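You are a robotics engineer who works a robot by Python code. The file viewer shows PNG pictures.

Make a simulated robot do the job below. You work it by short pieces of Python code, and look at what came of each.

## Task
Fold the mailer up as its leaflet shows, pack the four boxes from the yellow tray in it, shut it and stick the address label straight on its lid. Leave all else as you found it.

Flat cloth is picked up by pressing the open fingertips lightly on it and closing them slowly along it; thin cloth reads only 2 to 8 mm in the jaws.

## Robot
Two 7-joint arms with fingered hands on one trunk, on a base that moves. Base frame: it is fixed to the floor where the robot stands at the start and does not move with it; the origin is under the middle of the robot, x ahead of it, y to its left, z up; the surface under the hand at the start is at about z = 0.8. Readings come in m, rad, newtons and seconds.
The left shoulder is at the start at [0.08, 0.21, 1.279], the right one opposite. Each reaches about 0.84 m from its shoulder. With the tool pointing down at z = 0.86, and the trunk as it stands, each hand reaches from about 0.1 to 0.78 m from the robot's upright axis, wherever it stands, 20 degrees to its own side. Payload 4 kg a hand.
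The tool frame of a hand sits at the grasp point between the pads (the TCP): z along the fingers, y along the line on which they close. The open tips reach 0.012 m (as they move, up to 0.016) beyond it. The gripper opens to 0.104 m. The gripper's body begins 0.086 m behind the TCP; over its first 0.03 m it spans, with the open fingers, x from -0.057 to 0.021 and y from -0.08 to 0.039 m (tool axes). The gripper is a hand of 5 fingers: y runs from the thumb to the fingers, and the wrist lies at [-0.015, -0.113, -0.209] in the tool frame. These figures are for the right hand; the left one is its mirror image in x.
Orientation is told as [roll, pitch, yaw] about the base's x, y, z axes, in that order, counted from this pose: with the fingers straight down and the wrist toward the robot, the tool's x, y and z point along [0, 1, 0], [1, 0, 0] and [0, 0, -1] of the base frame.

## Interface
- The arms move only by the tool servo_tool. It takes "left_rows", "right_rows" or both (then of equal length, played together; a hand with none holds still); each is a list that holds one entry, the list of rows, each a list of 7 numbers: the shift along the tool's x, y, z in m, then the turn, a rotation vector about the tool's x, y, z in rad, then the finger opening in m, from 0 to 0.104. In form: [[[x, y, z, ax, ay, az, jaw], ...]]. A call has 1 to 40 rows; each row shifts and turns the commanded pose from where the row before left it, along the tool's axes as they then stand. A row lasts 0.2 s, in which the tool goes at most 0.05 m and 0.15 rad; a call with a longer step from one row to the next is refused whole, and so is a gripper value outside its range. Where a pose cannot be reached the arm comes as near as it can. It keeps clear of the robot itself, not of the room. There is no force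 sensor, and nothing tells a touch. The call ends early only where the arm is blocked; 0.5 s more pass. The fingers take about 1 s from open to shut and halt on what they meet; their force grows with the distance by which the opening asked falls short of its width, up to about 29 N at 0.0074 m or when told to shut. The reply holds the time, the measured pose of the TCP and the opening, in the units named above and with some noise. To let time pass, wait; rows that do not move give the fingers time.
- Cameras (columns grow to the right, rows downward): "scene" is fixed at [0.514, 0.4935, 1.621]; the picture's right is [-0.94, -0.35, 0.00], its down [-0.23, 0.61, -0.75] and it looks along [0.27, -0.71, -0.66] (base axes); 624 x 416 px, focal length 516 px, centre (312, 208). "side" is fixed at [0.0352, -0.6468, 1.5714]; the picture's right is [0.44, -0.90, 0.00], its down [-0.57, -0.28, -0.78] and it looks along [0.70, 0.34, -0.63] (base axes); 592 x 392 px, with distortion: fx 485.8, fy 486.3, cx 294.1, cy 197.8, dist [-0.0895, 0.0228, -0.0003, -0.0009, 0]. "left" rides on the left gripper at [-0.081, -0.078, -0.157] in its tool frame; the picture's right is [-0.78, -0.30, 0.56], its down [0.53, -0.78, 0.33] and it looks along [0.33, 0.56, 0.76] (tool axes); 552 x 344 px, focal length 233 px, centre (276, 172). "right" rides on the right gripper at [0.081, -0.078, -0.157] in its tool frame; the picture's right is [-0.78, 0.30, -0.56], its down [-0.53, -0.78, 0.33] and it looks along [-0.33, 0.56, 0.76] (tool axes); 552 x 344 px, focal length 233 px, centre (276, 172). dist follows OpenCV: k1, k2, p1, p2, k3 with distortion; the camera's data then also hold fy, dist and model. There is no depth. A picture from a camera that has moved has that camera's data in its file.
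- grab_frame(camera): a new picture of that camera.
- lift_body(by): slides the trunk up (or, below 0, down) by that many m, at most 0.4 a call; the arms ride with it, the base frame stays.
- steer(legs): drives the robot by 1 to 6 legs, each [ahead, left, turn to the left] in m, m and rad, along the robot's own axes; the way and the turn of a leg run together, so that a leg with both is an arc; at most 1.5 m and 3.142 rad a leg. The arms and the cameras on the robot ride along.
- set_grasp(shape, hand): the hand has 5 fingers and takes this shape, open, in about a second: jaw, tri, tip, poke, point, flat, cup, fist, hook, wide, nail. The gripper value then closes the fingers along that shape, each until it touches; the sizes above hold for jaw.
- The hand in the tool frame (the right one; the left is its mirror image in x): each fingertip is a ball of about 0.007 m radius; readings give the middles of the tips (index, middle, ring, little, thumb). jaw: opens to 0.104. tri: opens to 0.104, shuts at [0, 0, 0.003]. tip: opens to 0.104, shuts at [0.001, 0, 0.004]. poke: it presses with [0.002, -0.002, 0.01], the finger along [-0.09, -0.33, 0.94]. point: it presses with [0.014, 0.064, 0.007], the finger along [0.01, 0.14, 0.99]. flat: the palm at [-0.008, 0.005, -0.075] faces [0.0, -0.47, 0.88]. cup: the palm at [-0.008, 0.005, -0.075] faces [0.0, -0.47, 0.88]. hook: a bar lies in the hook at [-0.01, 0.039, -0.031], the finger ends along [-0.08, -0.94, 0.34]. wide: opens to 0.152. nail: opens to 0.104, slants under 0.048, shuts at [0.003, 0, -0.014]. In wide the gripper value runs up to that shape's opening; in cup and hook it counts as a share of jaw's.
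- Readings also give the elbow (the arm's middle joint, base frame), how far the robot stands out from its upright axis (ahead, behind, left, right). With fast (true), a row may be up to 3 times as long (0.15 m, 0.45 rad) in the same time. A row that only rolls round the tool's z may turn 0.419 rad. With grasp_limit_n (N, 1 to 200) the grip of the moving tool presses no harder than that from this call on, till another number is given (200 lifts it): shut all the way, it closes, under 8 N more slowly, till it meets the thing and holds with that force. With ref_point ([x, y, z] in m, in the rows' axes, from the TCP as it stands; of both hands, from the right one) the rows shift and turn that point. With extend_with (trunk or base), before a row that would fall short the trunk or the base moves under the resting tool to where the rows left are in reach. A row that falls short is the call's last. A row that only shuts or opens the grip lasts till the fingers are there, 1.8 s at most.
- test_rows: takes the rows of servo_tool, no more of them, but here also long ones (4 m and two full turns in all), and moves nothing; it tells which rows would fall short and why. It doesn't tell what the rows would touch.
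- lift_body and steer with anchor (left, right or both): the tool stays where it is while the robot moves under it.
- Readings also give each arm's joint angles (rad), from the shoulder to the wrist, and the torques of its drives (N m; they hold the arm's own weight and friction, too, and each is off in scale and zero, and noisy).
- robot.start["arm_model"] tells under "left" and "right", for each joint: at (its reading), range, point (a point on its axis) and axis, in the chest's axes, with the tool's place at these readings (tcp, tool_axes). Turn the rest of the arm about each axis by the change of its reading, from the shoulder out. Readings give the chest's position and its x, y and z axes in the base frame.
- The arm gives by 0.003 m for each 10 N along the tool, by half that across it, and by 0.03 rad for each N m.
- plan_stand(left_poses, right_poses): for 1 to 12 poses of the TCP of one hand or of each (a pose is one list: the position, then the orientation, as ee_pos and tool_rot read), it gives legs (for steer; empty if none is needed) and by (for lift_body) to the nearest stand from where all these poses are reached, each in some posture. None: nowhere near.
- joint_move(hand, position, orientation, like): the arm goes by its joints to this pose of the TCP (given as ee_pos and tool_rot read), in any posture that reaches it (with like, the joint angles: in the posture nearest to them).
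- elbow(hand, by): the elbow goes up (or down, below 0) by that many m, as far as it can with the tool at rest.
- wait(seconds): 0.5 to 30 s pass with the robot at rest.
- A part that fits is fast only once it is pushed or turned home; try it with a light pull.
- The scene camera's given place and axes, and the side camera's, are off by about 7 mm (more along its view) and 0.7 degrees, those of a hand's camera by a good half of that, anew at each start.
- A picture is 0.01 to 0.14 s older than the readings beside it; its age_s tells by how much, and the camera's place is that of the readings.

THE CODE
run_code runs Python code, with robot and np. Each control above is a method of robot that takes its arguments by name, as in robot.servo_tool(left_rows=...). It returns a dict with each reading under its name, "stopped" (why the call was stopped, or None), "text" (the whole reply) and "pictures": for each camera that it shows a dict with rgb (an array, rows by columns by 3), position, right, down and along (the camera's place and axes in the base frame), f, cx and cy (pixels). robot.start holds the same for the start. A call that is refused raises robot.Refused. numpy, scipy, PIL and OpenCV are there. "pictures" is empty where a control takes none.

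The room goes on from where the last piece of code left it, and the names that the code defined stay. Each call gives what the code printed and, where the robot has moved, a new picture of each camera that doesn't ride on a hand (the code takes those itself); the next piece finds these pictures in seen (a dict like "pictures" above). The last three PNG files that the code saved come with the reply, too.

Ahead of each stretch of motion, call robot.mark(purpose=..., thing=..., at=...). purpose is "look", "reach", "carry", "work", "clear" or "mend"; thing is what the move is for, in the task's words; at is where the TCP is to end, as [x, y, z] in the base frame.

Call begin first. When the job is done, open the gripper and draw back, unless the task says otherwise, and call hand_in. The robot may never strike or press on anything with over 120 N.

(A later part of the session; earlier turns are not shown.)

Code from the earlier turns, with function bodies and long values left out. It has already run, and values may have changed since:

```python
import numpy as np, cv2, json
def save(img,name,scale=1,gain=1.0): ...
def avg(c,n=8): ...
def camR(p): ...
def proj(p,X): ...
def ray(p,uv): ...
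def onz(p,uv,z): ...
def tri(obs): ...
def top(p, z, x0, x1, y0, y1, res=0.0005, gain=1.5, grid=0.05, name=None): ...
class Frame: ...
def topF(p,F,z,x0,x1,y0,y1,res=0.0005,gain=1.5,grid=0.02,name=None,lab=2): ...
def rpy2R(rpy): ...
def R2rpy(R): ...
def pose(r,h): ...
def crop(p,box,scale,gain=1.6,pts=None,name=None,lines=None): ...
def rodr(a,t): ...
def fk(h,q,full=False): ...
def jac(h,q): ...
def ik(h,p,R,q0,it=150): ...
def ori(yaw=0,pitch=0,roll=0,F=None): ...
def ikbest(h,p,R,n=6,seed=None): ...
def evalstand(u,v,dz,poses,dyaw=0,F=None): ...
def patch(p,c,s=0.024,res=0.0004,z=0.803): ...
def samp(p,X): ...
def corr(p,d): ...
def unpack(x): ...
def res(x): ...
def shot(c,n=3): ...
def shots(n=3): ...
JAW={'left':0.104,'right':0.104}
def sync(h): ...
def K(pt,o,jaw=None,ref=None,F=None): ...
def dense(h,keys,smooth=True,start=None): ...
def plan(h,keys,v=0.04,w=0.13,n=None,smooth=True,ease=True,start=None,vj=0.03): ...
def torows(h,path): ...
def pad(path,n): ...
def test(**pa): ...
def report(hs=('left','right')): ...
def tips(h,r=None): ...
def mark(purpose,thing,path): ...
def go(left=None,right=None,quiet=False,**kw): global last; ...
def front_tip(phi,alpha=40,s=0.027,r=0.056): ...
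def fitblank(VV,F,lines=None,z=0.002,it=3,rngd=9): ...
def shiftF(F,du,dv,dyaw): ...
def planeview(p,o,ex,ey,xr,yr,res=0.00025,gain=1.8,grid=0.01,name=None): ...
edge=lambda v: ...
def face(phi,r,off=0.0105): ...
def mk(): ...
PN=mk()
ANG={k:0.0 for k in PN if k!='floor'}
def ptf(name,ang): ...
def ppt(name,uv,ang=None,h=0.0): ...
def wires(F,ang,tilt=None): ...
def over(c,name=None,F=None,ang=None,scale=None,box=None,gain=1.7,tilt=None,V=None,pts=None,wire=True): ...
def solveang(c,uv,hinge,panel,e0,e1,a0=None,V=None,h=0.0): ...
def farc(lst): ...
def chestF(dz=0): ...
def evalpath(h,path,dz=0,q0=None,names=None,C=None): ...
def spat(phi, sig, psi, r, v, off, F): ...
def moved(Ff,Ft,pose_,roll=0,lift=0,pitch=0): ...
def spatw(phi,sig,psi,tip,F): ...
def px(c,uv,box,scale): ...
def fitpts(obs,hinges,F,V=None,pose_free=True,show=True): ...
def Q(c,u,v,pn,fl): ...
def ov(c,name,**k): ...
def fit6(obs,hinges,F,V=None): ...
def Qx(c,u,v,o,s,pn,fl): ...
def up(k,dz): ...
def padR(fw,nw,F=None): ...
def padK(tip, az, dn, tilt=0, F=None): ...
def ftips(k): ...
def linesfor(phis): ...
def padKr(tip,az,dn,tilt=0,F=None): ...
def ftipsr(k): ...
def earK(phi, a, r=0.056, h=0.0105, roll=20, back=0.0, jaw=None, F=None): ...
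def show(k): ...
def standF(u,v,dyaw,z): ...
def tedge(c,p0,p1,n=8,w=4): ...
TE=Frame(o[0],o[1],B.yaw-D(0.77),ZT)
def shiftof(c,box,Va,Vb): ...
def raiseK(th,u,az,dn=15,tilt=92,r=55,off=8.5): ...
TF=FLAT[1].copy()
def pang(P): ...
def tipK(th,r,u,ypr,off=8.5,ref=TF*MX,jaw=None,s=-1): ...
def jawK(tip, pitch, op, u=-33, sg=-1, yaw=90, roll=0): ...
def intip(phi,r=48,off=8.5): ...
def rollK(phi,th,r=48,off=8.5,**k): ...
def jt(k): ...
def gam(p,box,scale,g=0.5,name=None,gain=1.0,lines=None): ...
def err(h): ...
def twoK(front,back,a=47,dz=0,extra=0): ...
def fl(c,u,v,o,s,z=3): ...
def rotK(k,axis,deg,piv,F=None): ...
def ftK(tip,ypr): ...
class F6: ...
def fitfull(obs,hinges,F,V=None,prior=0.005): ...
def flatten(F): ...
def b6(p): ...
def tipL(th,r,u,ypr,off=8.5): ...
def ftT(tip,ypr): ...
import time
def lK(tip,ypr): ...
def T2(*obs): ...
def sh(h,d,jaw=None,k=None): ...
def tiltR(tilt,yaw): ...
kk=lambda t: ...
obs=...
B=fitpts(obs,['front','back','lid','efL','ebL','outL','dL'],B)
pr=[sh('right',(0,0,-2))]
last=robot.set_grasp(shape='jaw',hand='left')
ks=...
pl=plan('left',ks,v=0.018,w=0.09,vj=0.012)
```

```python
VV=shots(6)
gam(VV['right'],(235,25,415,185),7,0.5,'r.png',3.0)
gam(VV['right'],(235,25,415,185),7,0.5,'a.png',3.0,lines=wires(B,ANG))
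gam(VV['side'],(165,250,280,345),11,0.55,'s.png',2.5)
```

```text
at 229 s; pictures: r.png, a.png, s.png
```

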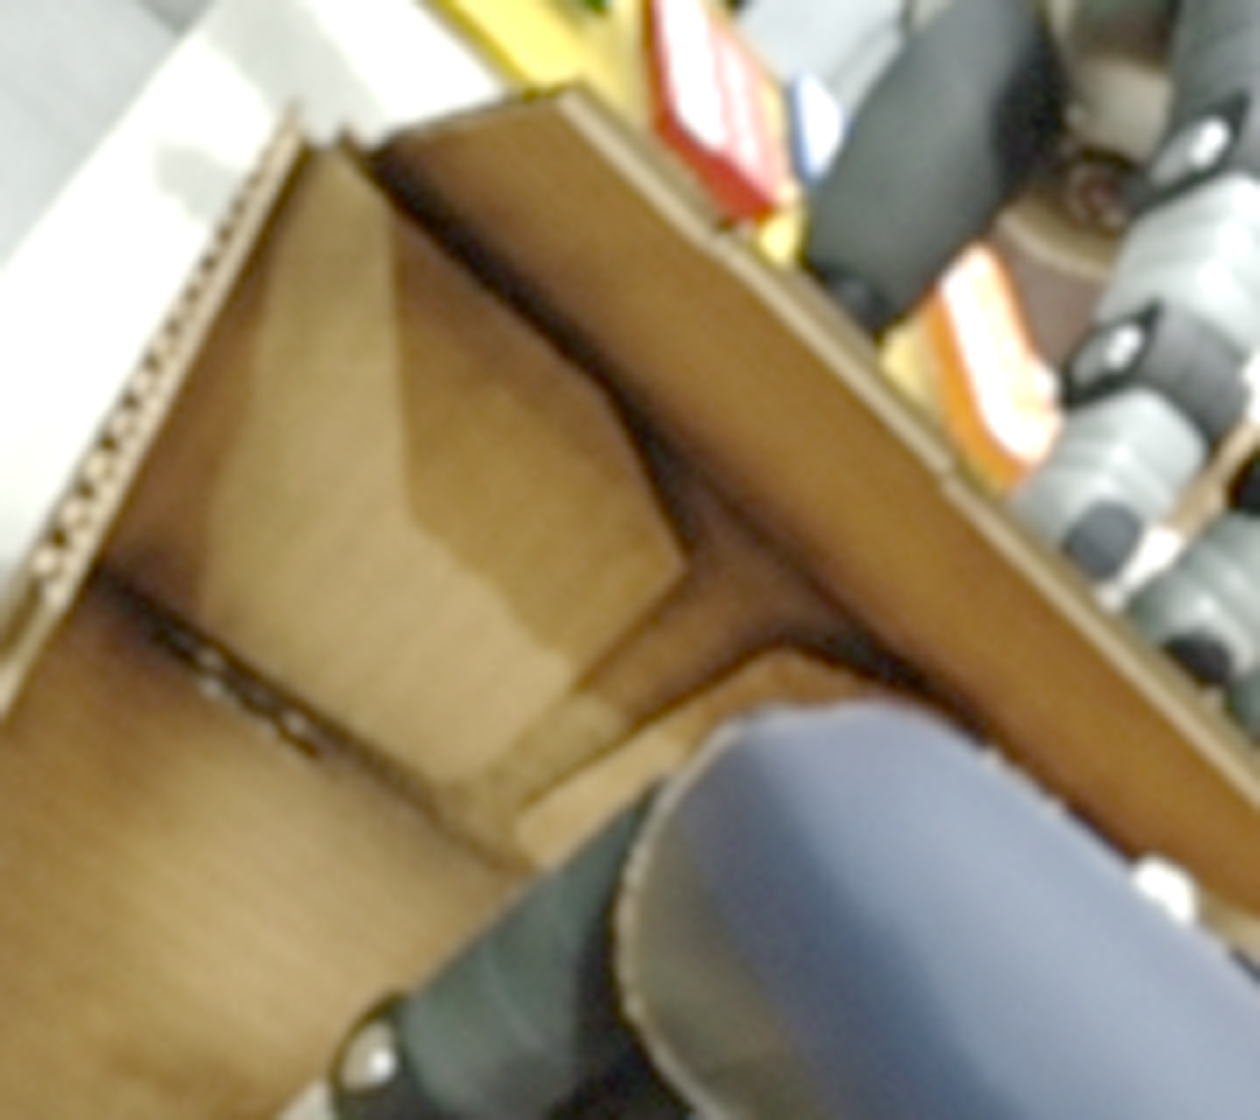

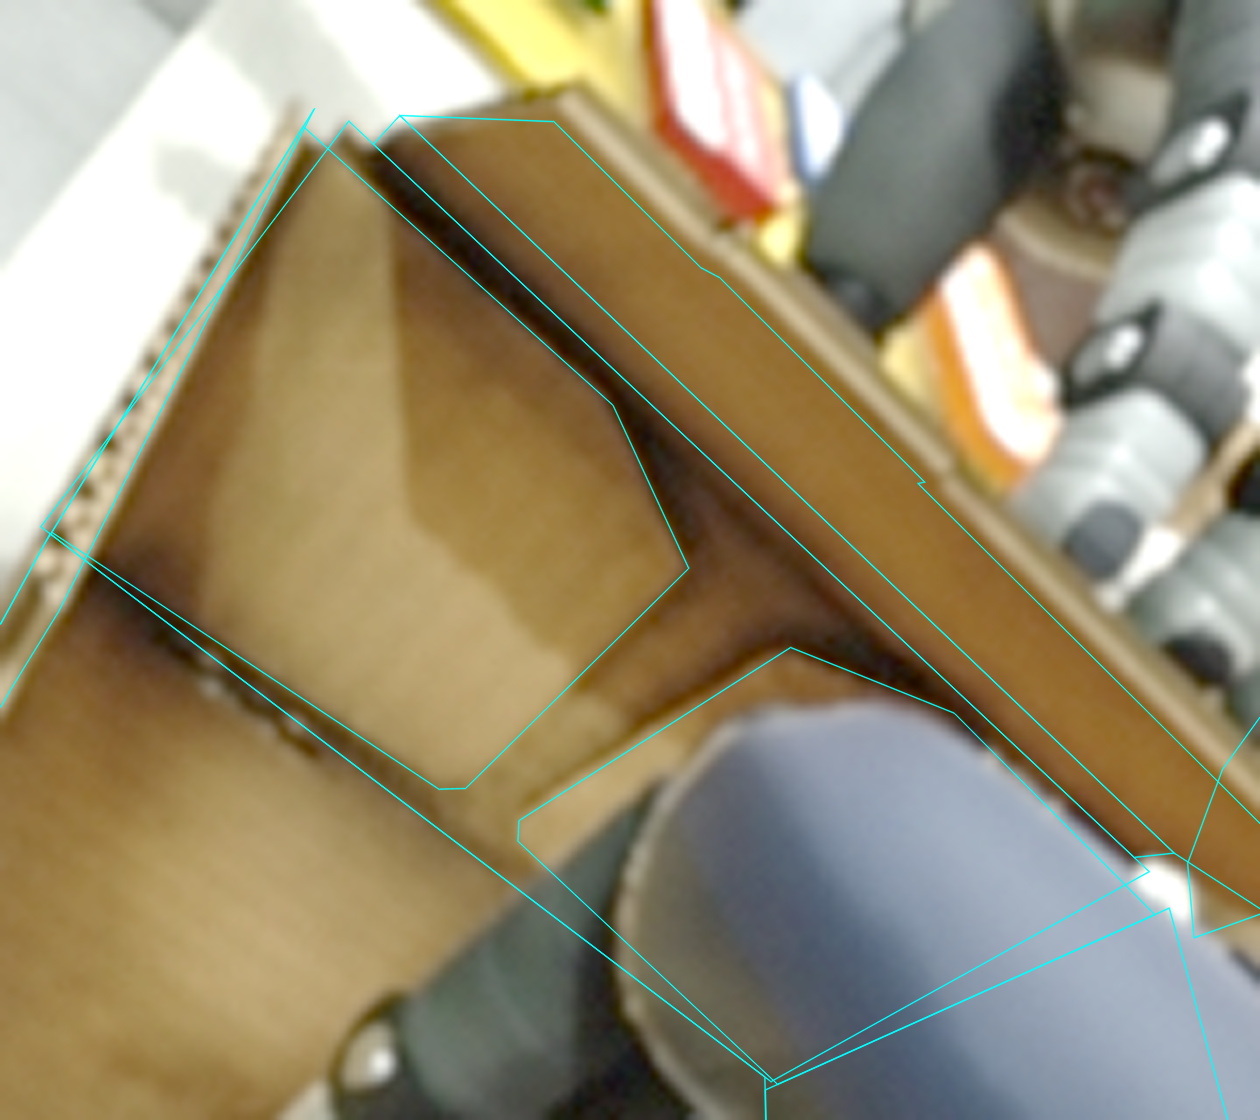

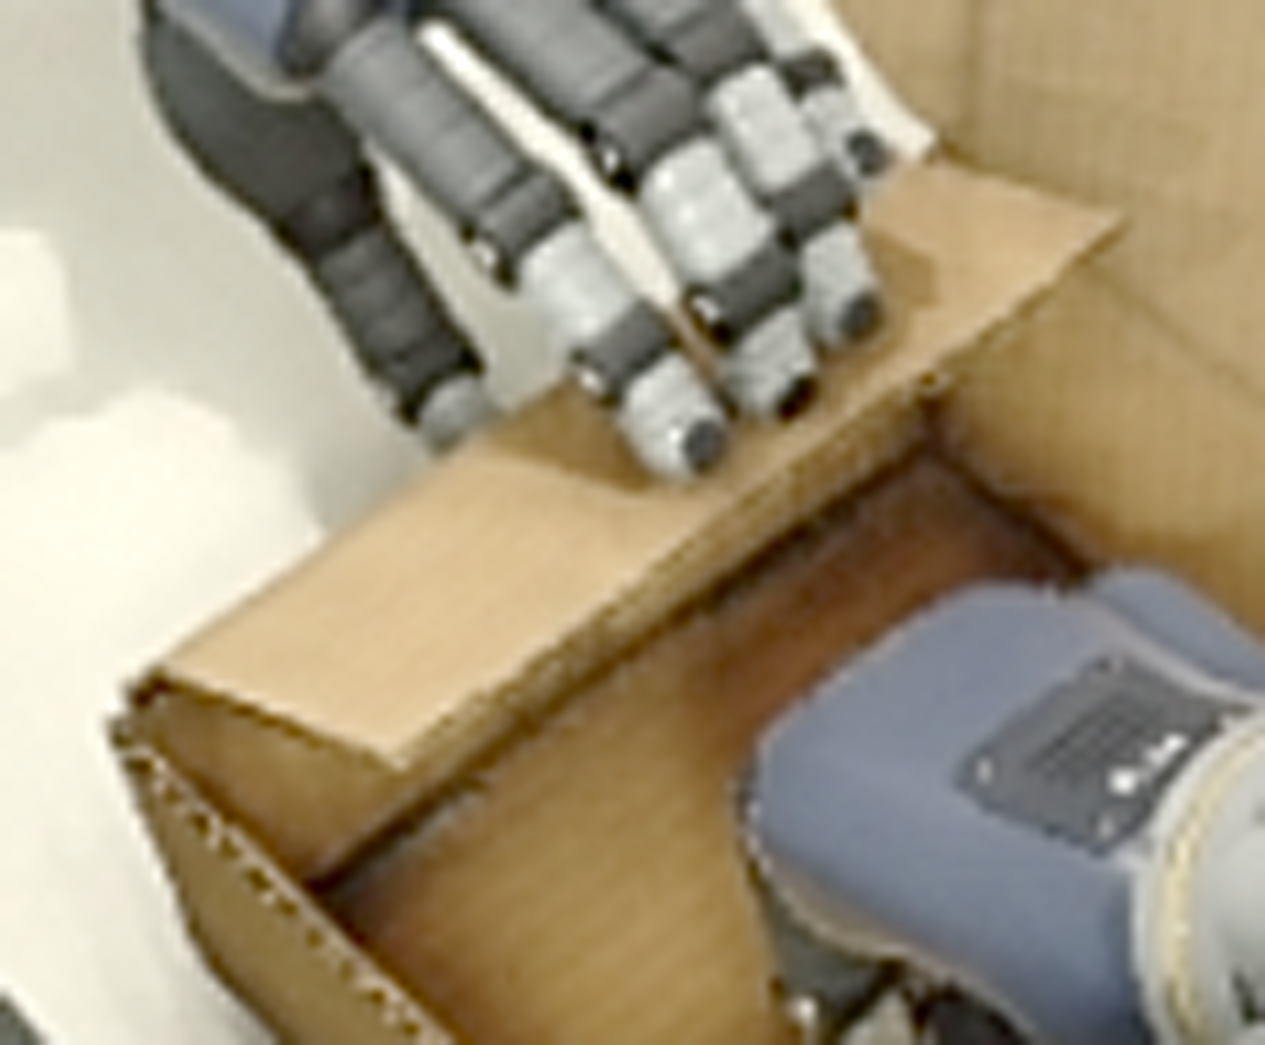

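```python
def desc(k): return (B.l(k[0])*1000).round(1).tolist(),np.degrees(R2rpy(B.R.T@k[1]))[::-1].round(1).tolist(),round(float(k[2]),3),jt(k)
ks=[rollK(86,(-15,41),r=52,u=4,sg=1),rollK(106,(-11,41),r=48,u=5,sg=1)]
for k in ks+[rollK(124,(-10,39),r=48,u=6,sg=1),rollK(142,(-10,33),r=50,u=7,sg=1),rollK(160,(-10,26),r=51,u=8,sg=1),rollK(172,(-10,23),r=52,u=8,sg=1)]: print(desc(k))
pl=plan('left',ks,v=0.008,w=0.06,vj=0.006); test(left=pl)
mark('work','left inner panel of the mailer',pl); go(left=pl)
time.sleep(0.6); VV=shots(5); ANG.update(spL=53,inL=53)
gam(VV['right'],(215,25,415,205),6,0.5,'r.png',3.0); ov('side','s.png'); ov('left','l.png')
print((B.l(tips('left'))*1000).round(1))
```

```text
([4.0, 107.2, 71.1], [-90.0, -36.8, -0.0], 0.074, [[-7.0, 70.0, 94.0], [4.0, 142.0, 43.0]])
([5.0, 105.6, 62.3], [-90.0, -28.4, 0.0], 0.059, [[-6.0, 72.0, 76.0], [5.0, 138.0, 43.0]])
([6.0, 106.2, 53.7], [-90.0, -19.5, 0.0], 0.049, [[-5.0, 75.0, 60.0], [6.0, 136.0, 41.0]])
([7.0, 109.0, 43.1], [-90.0, -12.6, 0.0], 0.04, [[-4.0, 82.0, 45.0], [7.0, 136.0, 35.0]])
([8.0, 114.7, 33.6], [-90.0, -9.7, -0.0], 0.028, [[-3.0, 93.0, 33.0], [8.0, 136.0, 28.0]])
([8.0, 119.4, 29.1], [-90.0, -7.3, 0.0], 0.018, [[-3.0, 103.0, 27.0], [8.0, 136.0, 25.0]])
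left 7 every row is in reach
t 231.1 chest z 1.28
left tcp [  5.6 106.4  63.7] ypr [-90.  -28.3   0.1] err [0.6 0.8 1.4] [ 0.1 -0.1  0.1] gap 0.0567 q [ 0.8   0.84 -1.75  1.25  2.18 -0.84 -1.66] tau [-0.14, 4.6, 2.74, 5.75, 0.46, 0.04, -0.07]
right tcp [-19.8   5.9  14. ] ypr [ 88.8 -10.1  -0.1] err [-0.3  2.   9. ] [ 0.1 -0.1 -0.2] gap 0.0 q [ 0.93  1.01 -1.99  1.34  2.03 -0.78 -1.52] tau [-0.65, 7.65, 1.13, 0.59, -0.76, 0.13, -0.15]
[[  0.5  71.2  77.3]
 [ 16.2  69.4  78.8]
 [ 33.2  69.8  83.5]
 [ 47.2  75.3  95.8]
 [  4.2 132.2  46.2]]
at 231 s; pictures: scene, side, r.png, s.png, l.png
```

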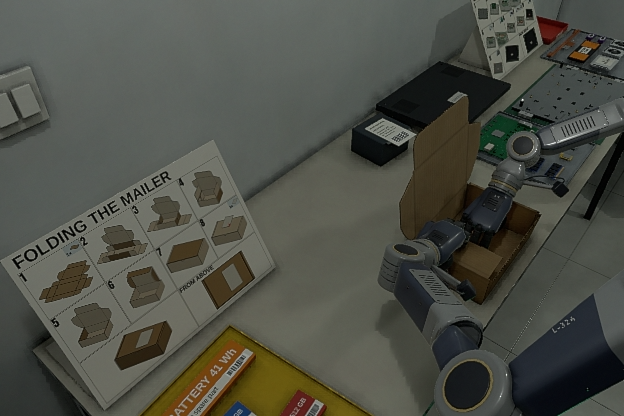

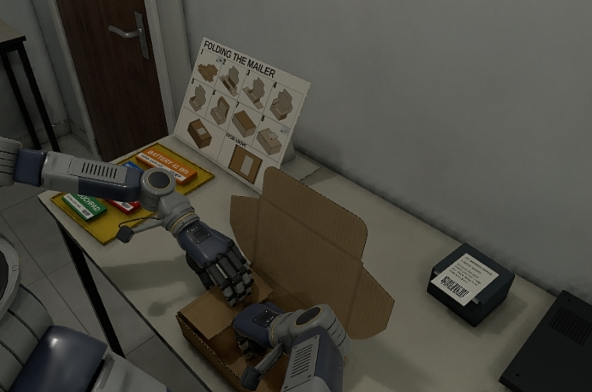

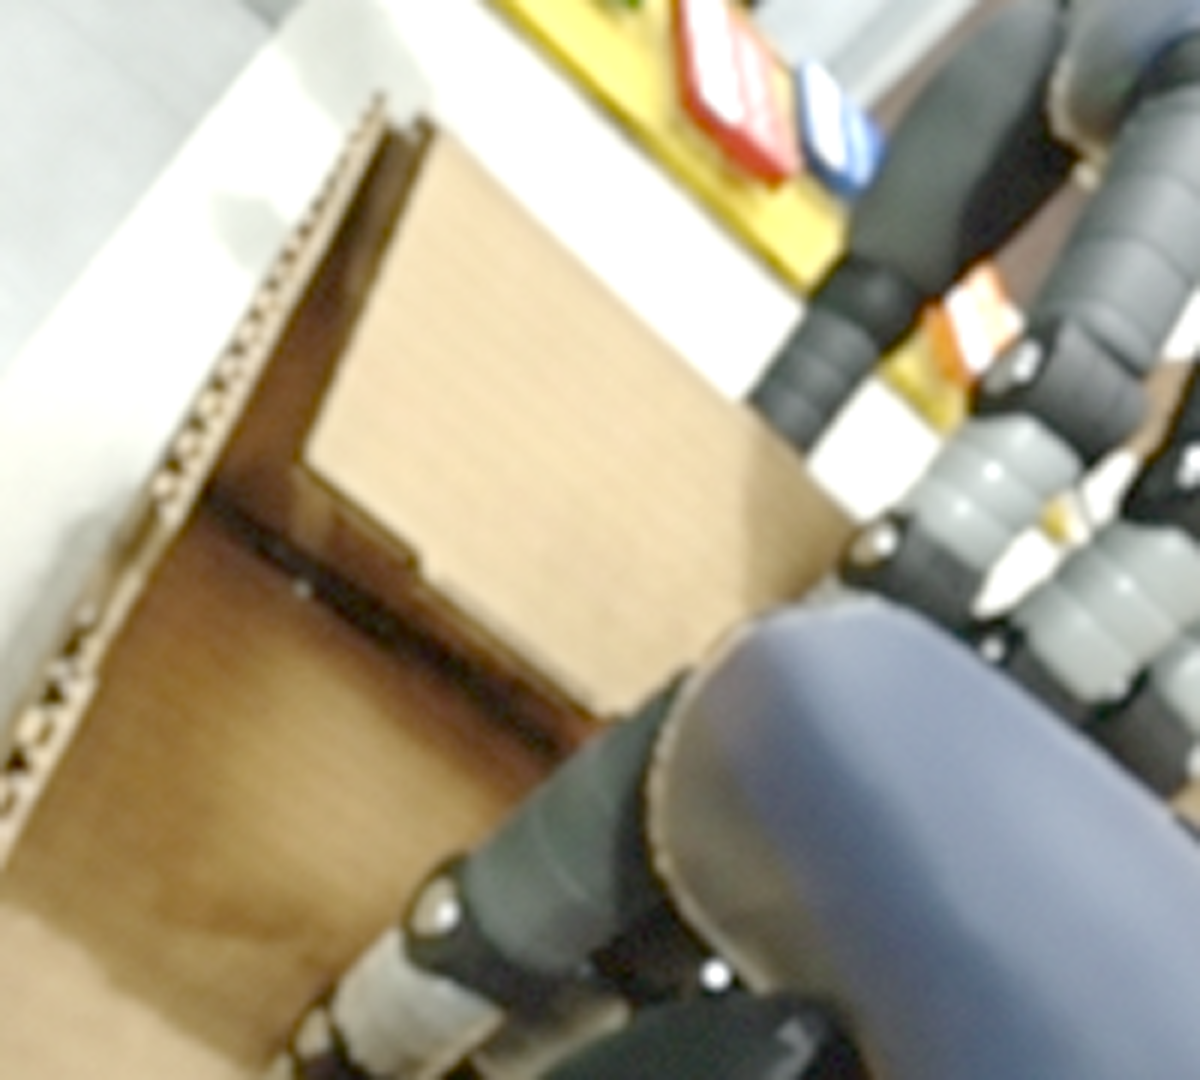

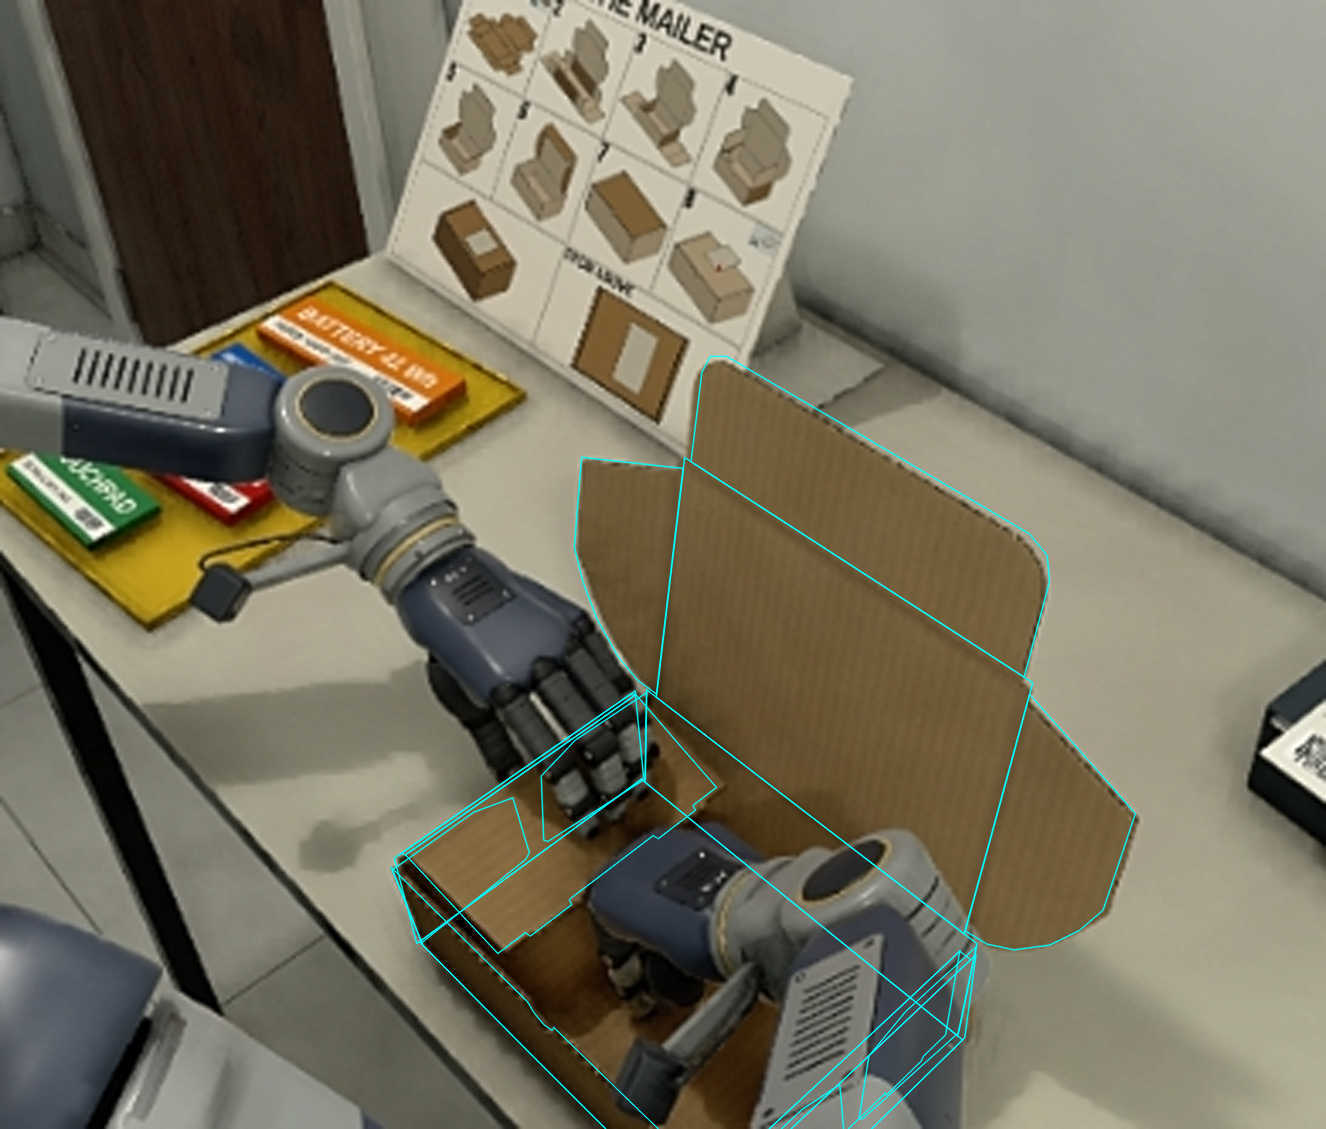

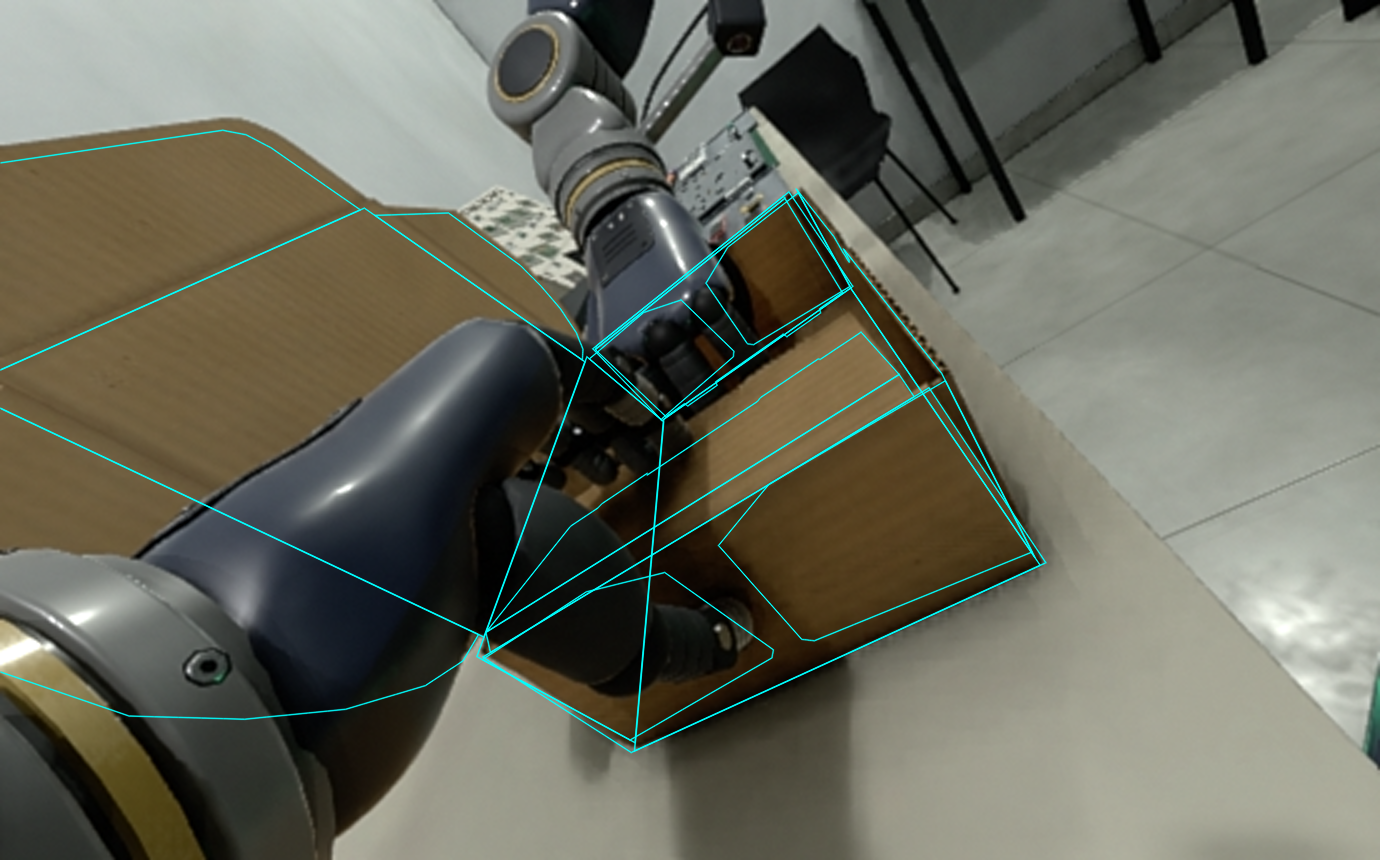

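```python
def earlines(name,angs):
    out=[]
    for a in angs:
        an=dict(ANG); an[name]=a; ol=PN[name][3]; out.append(B.w(ppt(name,ol+[ol[0]],an)))
    return out
gam(VV['right'],(235,85,330,170),12,0.5,'r.png',4.0)
gam(VV['right'],(235,85,330,170),12,0.5,'a.png',4.0,lines=earlines('efL',(90,100,110)))
gam(VV['side'],(165,285,250,365),13,0.5,'s.png',3.0)
```

```text
at 231 s; pictures: r.png, a.png, s.png
```

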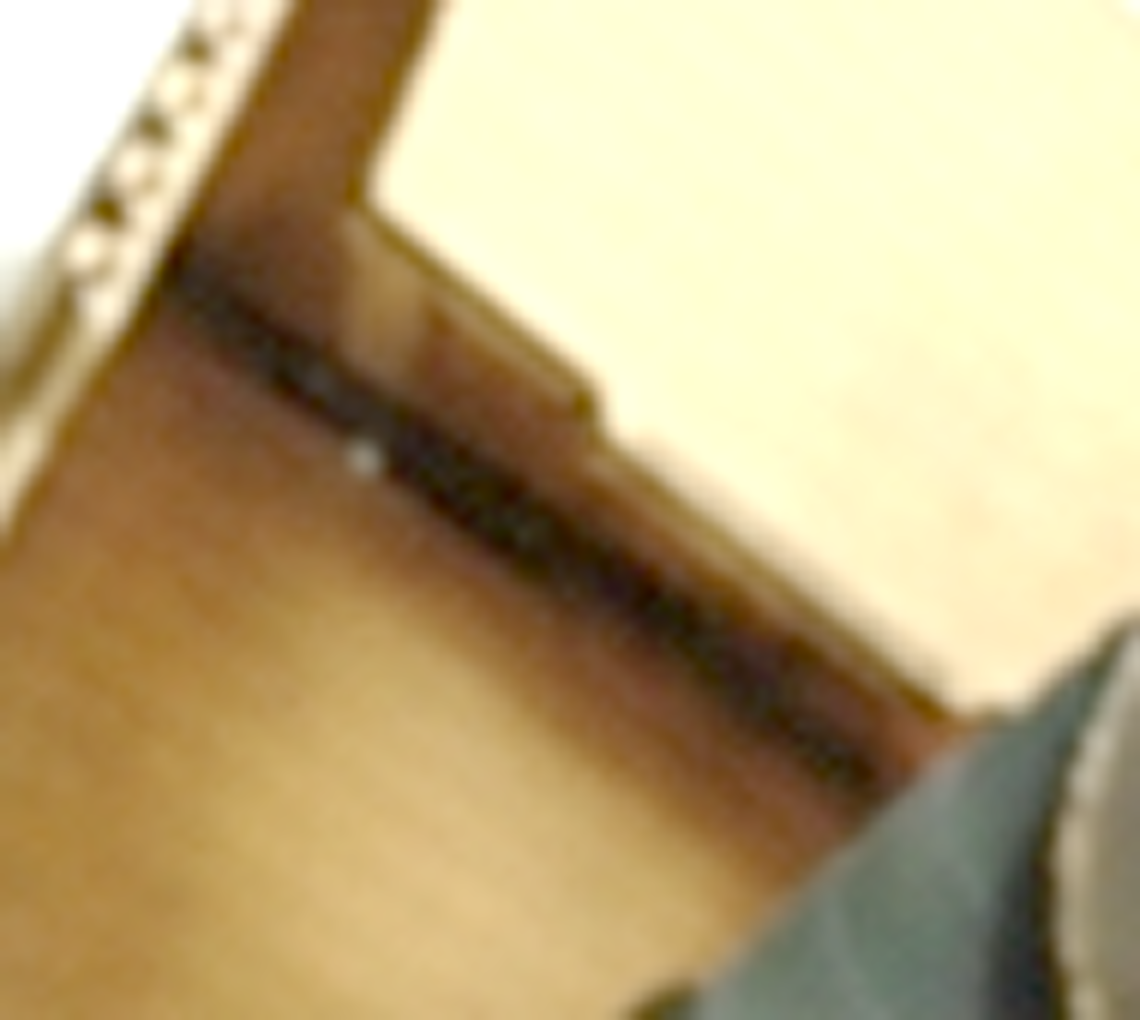

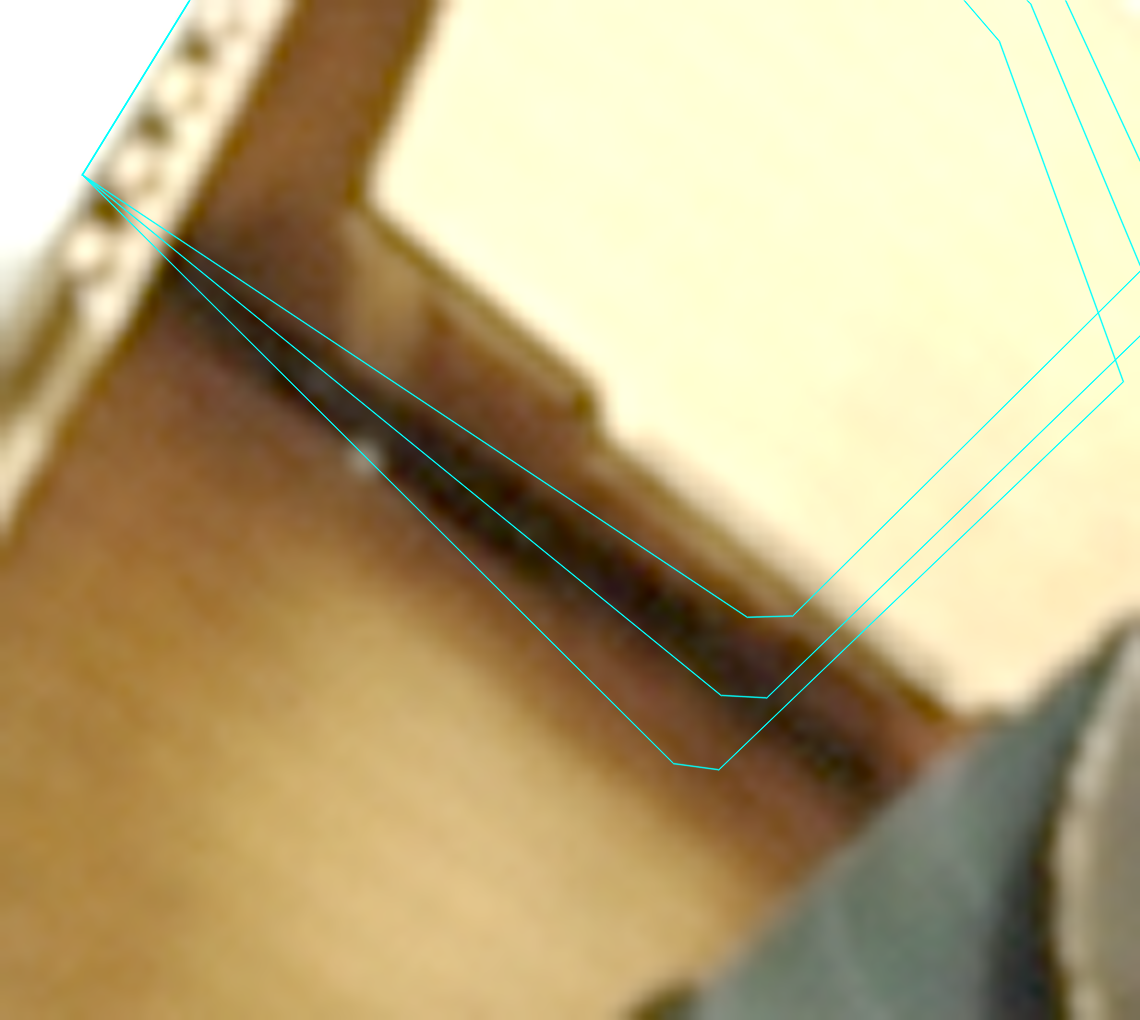

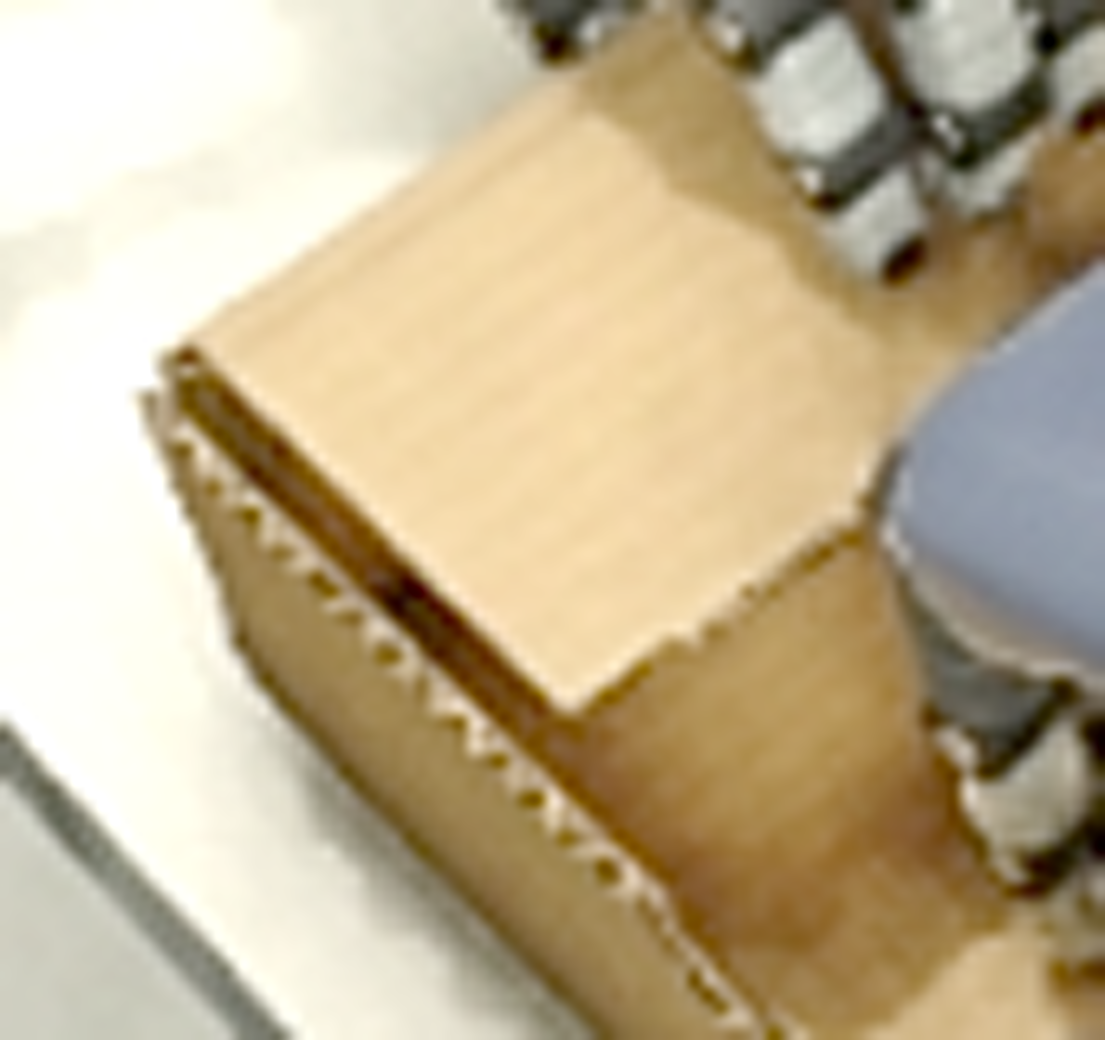

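```python
steps=[[rollK(116,(-13,40),r=48,u=5.5,sg=1),rollK(126,(-13,38),r=48,u=6,sg=1)],[rollK(143,(-13,33),r=50,u=7,sg=1)],[rollK(160,(-12,27),r=51,u=8,sg=1)]]
mark('work','left inner panel of the mailer',steps[-1])
for ks in steps:
    pl=plan('left',ks,v=0.006,w=0.05,vj=0.005,ease=False); go(left=pl,quiet=True)
    e=err('left'); print(len(pl),e.round(1),last['left_finger_gap'],(B.l(tips('left'))*1000).round(0)[[0,1,4]].tolist(),last['left_joint torques'],err('right').round(1))
    if last['stopped'] or np.linalg.norm(e)>4.0: print('halt'); break
time.sleep(0.6); VV=shots(5); ANG.update(spL=80,inL=80)
gam(VV['right'],(215,25,415,205),6,0.5,'r.png',3.0); ov('side','s.png'); ov('left','l.png')
```

```text
4 [-0.9  0.7  2.4] 0.0531 [[-0.0, 71.0, 62.0], [16.0, 74.0, 64.0], [4.0, 132.0, 44.0]] [-0.42, 5.56, 2.94, 4.43, 0.15, 0.14, 0.02] [-0.3  2.   9. ]
3 [-0.3 -0.2  1.5] 0.0459 [[0.0, 76.0, 48.0], [18.0, 77.0, 47.0], [6.0, 133.0, 37.0]] [0.24, 6.33, 3.33, 3.66, 0.07, 0.11, 0.02] [-0.3  2.   9. ]
3 [-0.5  0.5  2.9] 0.0385 [[2.0, 86.0, 38.0], [18.0, 87.0, 38.0], [6.0, 134.0, 32.0]] [0.54, 6.29, 3.66, 2.52, 0.04, 0.12, -0.11] [-0.3  2.   9. ]
at 236 s; pictures: scene, side, r.png, s.png, l.png
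```

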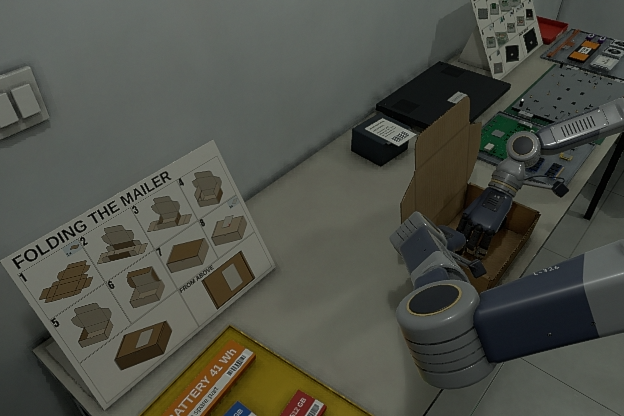

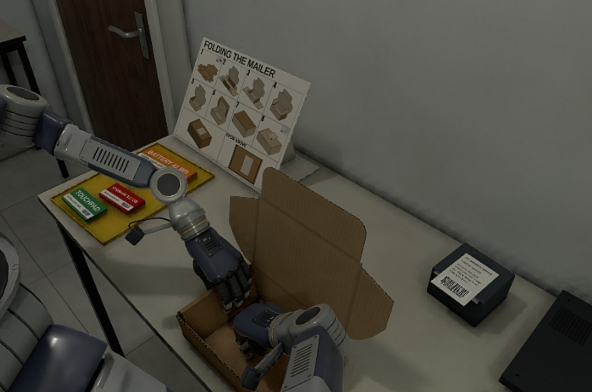

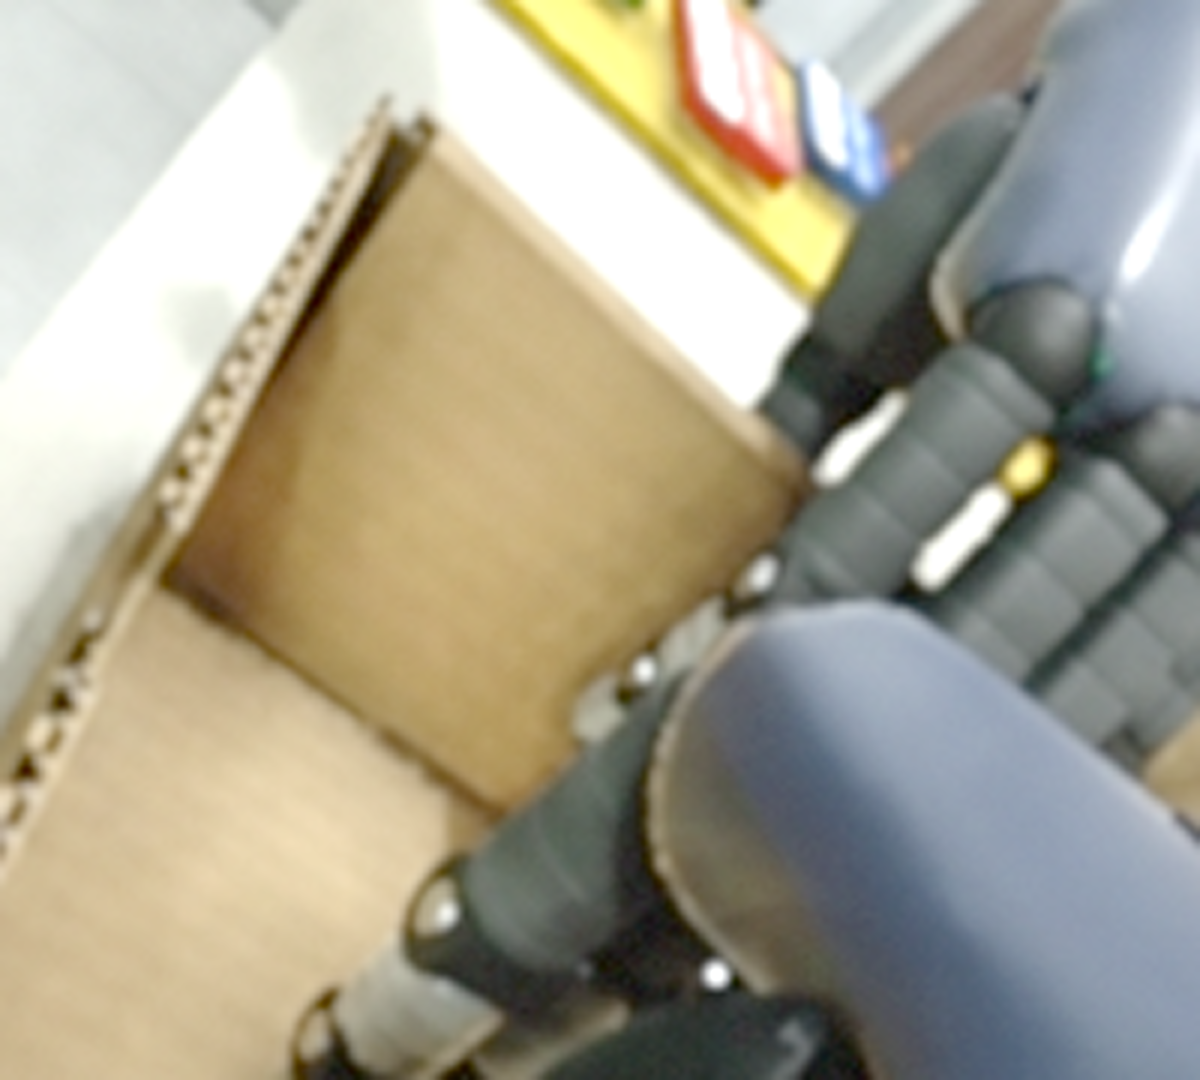

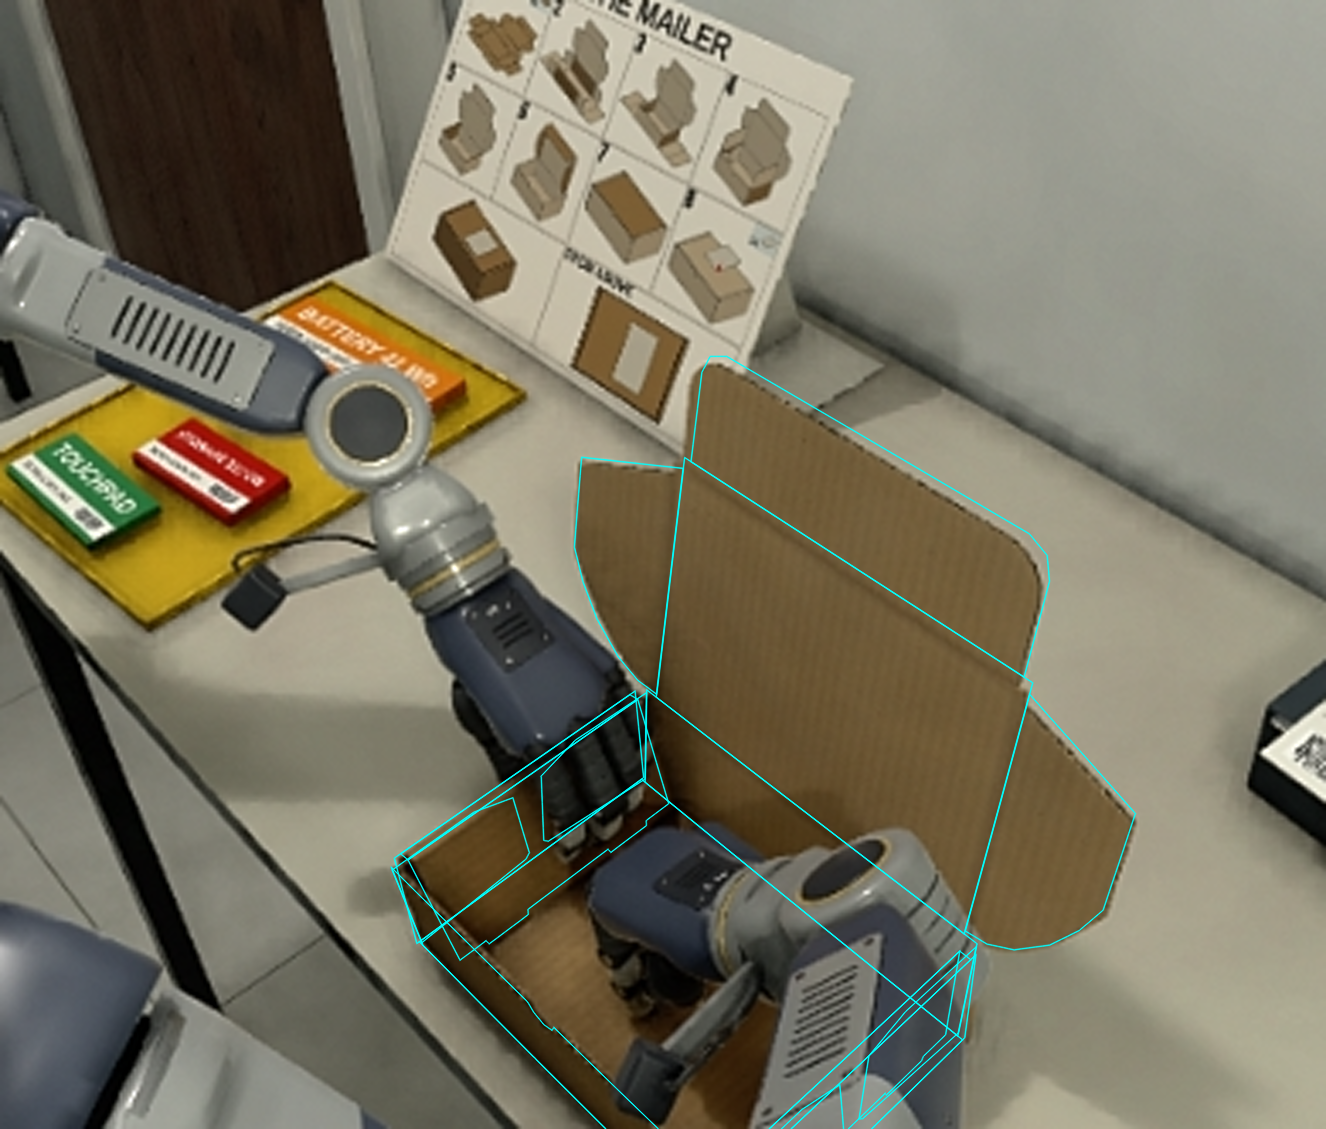

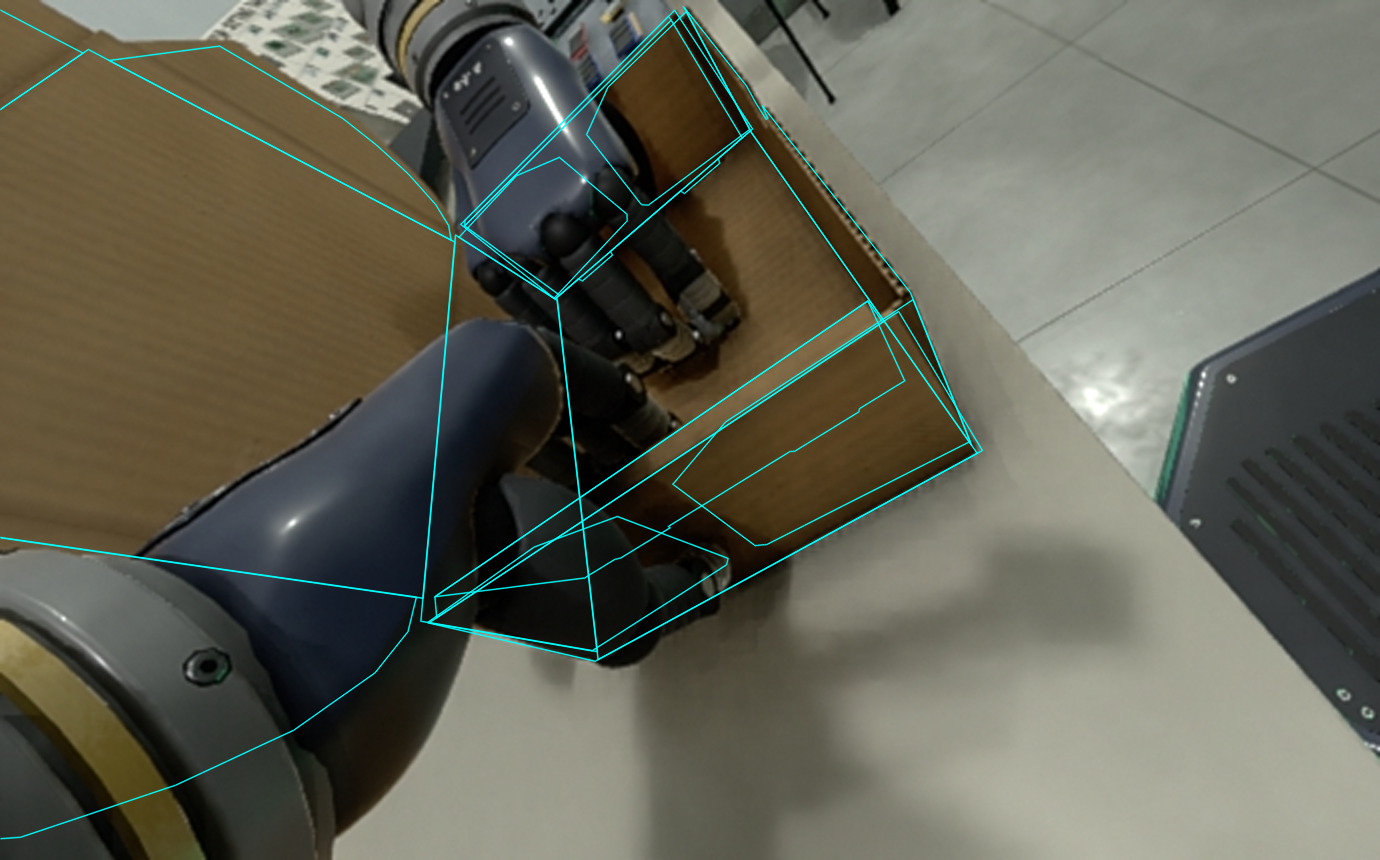

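```python
kL=K((0.012,0.1262,0.0235),(-97,-10.5,0),jaw=0.0)
pl=plan('left',[K((0.010,0.1215,0.027),(-94,-10,0),jaw=0.017),kL],v=0.005,w=0.04,vj=0.008,ease=False)+[kL]*3
test(left=pl)
mark('work','left inner panel of the mailer',pl); go(left=pl)
time.sleep(1.5); VV=shots(6); ANG.update(spL=90,inL=90)
print((B.l(tips('left'))*1000).round(1))
gam(VV['right'],(235,85,330,170),12,0.5,'r.png',3.0); ov('side','s.png'); ov('left','l.png')
```

```text
left 8 every row is in reach
t 237.8 chest z 1.2796
left tcp [ 10.2 123.7  32.3] ypr [-97.  -11.5   0.1] err [-1.8 -2.5  8.8] [-1.  0. -0.] gap 0.0256 q [ 0.61  1.02 -1.84  1.2   2.07 -0.81 -1.48] tau [1.43, 5.27, -0.35, -1.28, -1.93, 0.27, -0.26]
right tcp [-19.8   5.8  14. ] ypr [ 88.8 -10.2   0. ] err [-0.3  2.   9. ] [ 0.2 -0.  -0.2] gap 0.0 q [ 0.93  1.01 -1.99  1.34  2.03 -0.78 -1.52] tau [-0.55, 8.06, 0.85, 0.5, -0.78, -0.15, -0.1]
[[  1.2 100.4  33.8]
 [ 18.2 100.6  33.8]
 [ 34.6  99.9  36.6]
 [ 50.4 100.5  48. ]
 [  9.5 131.2  30.2]]
at 238 s; pictures: scene, side, r.png, s.png, l.png
```

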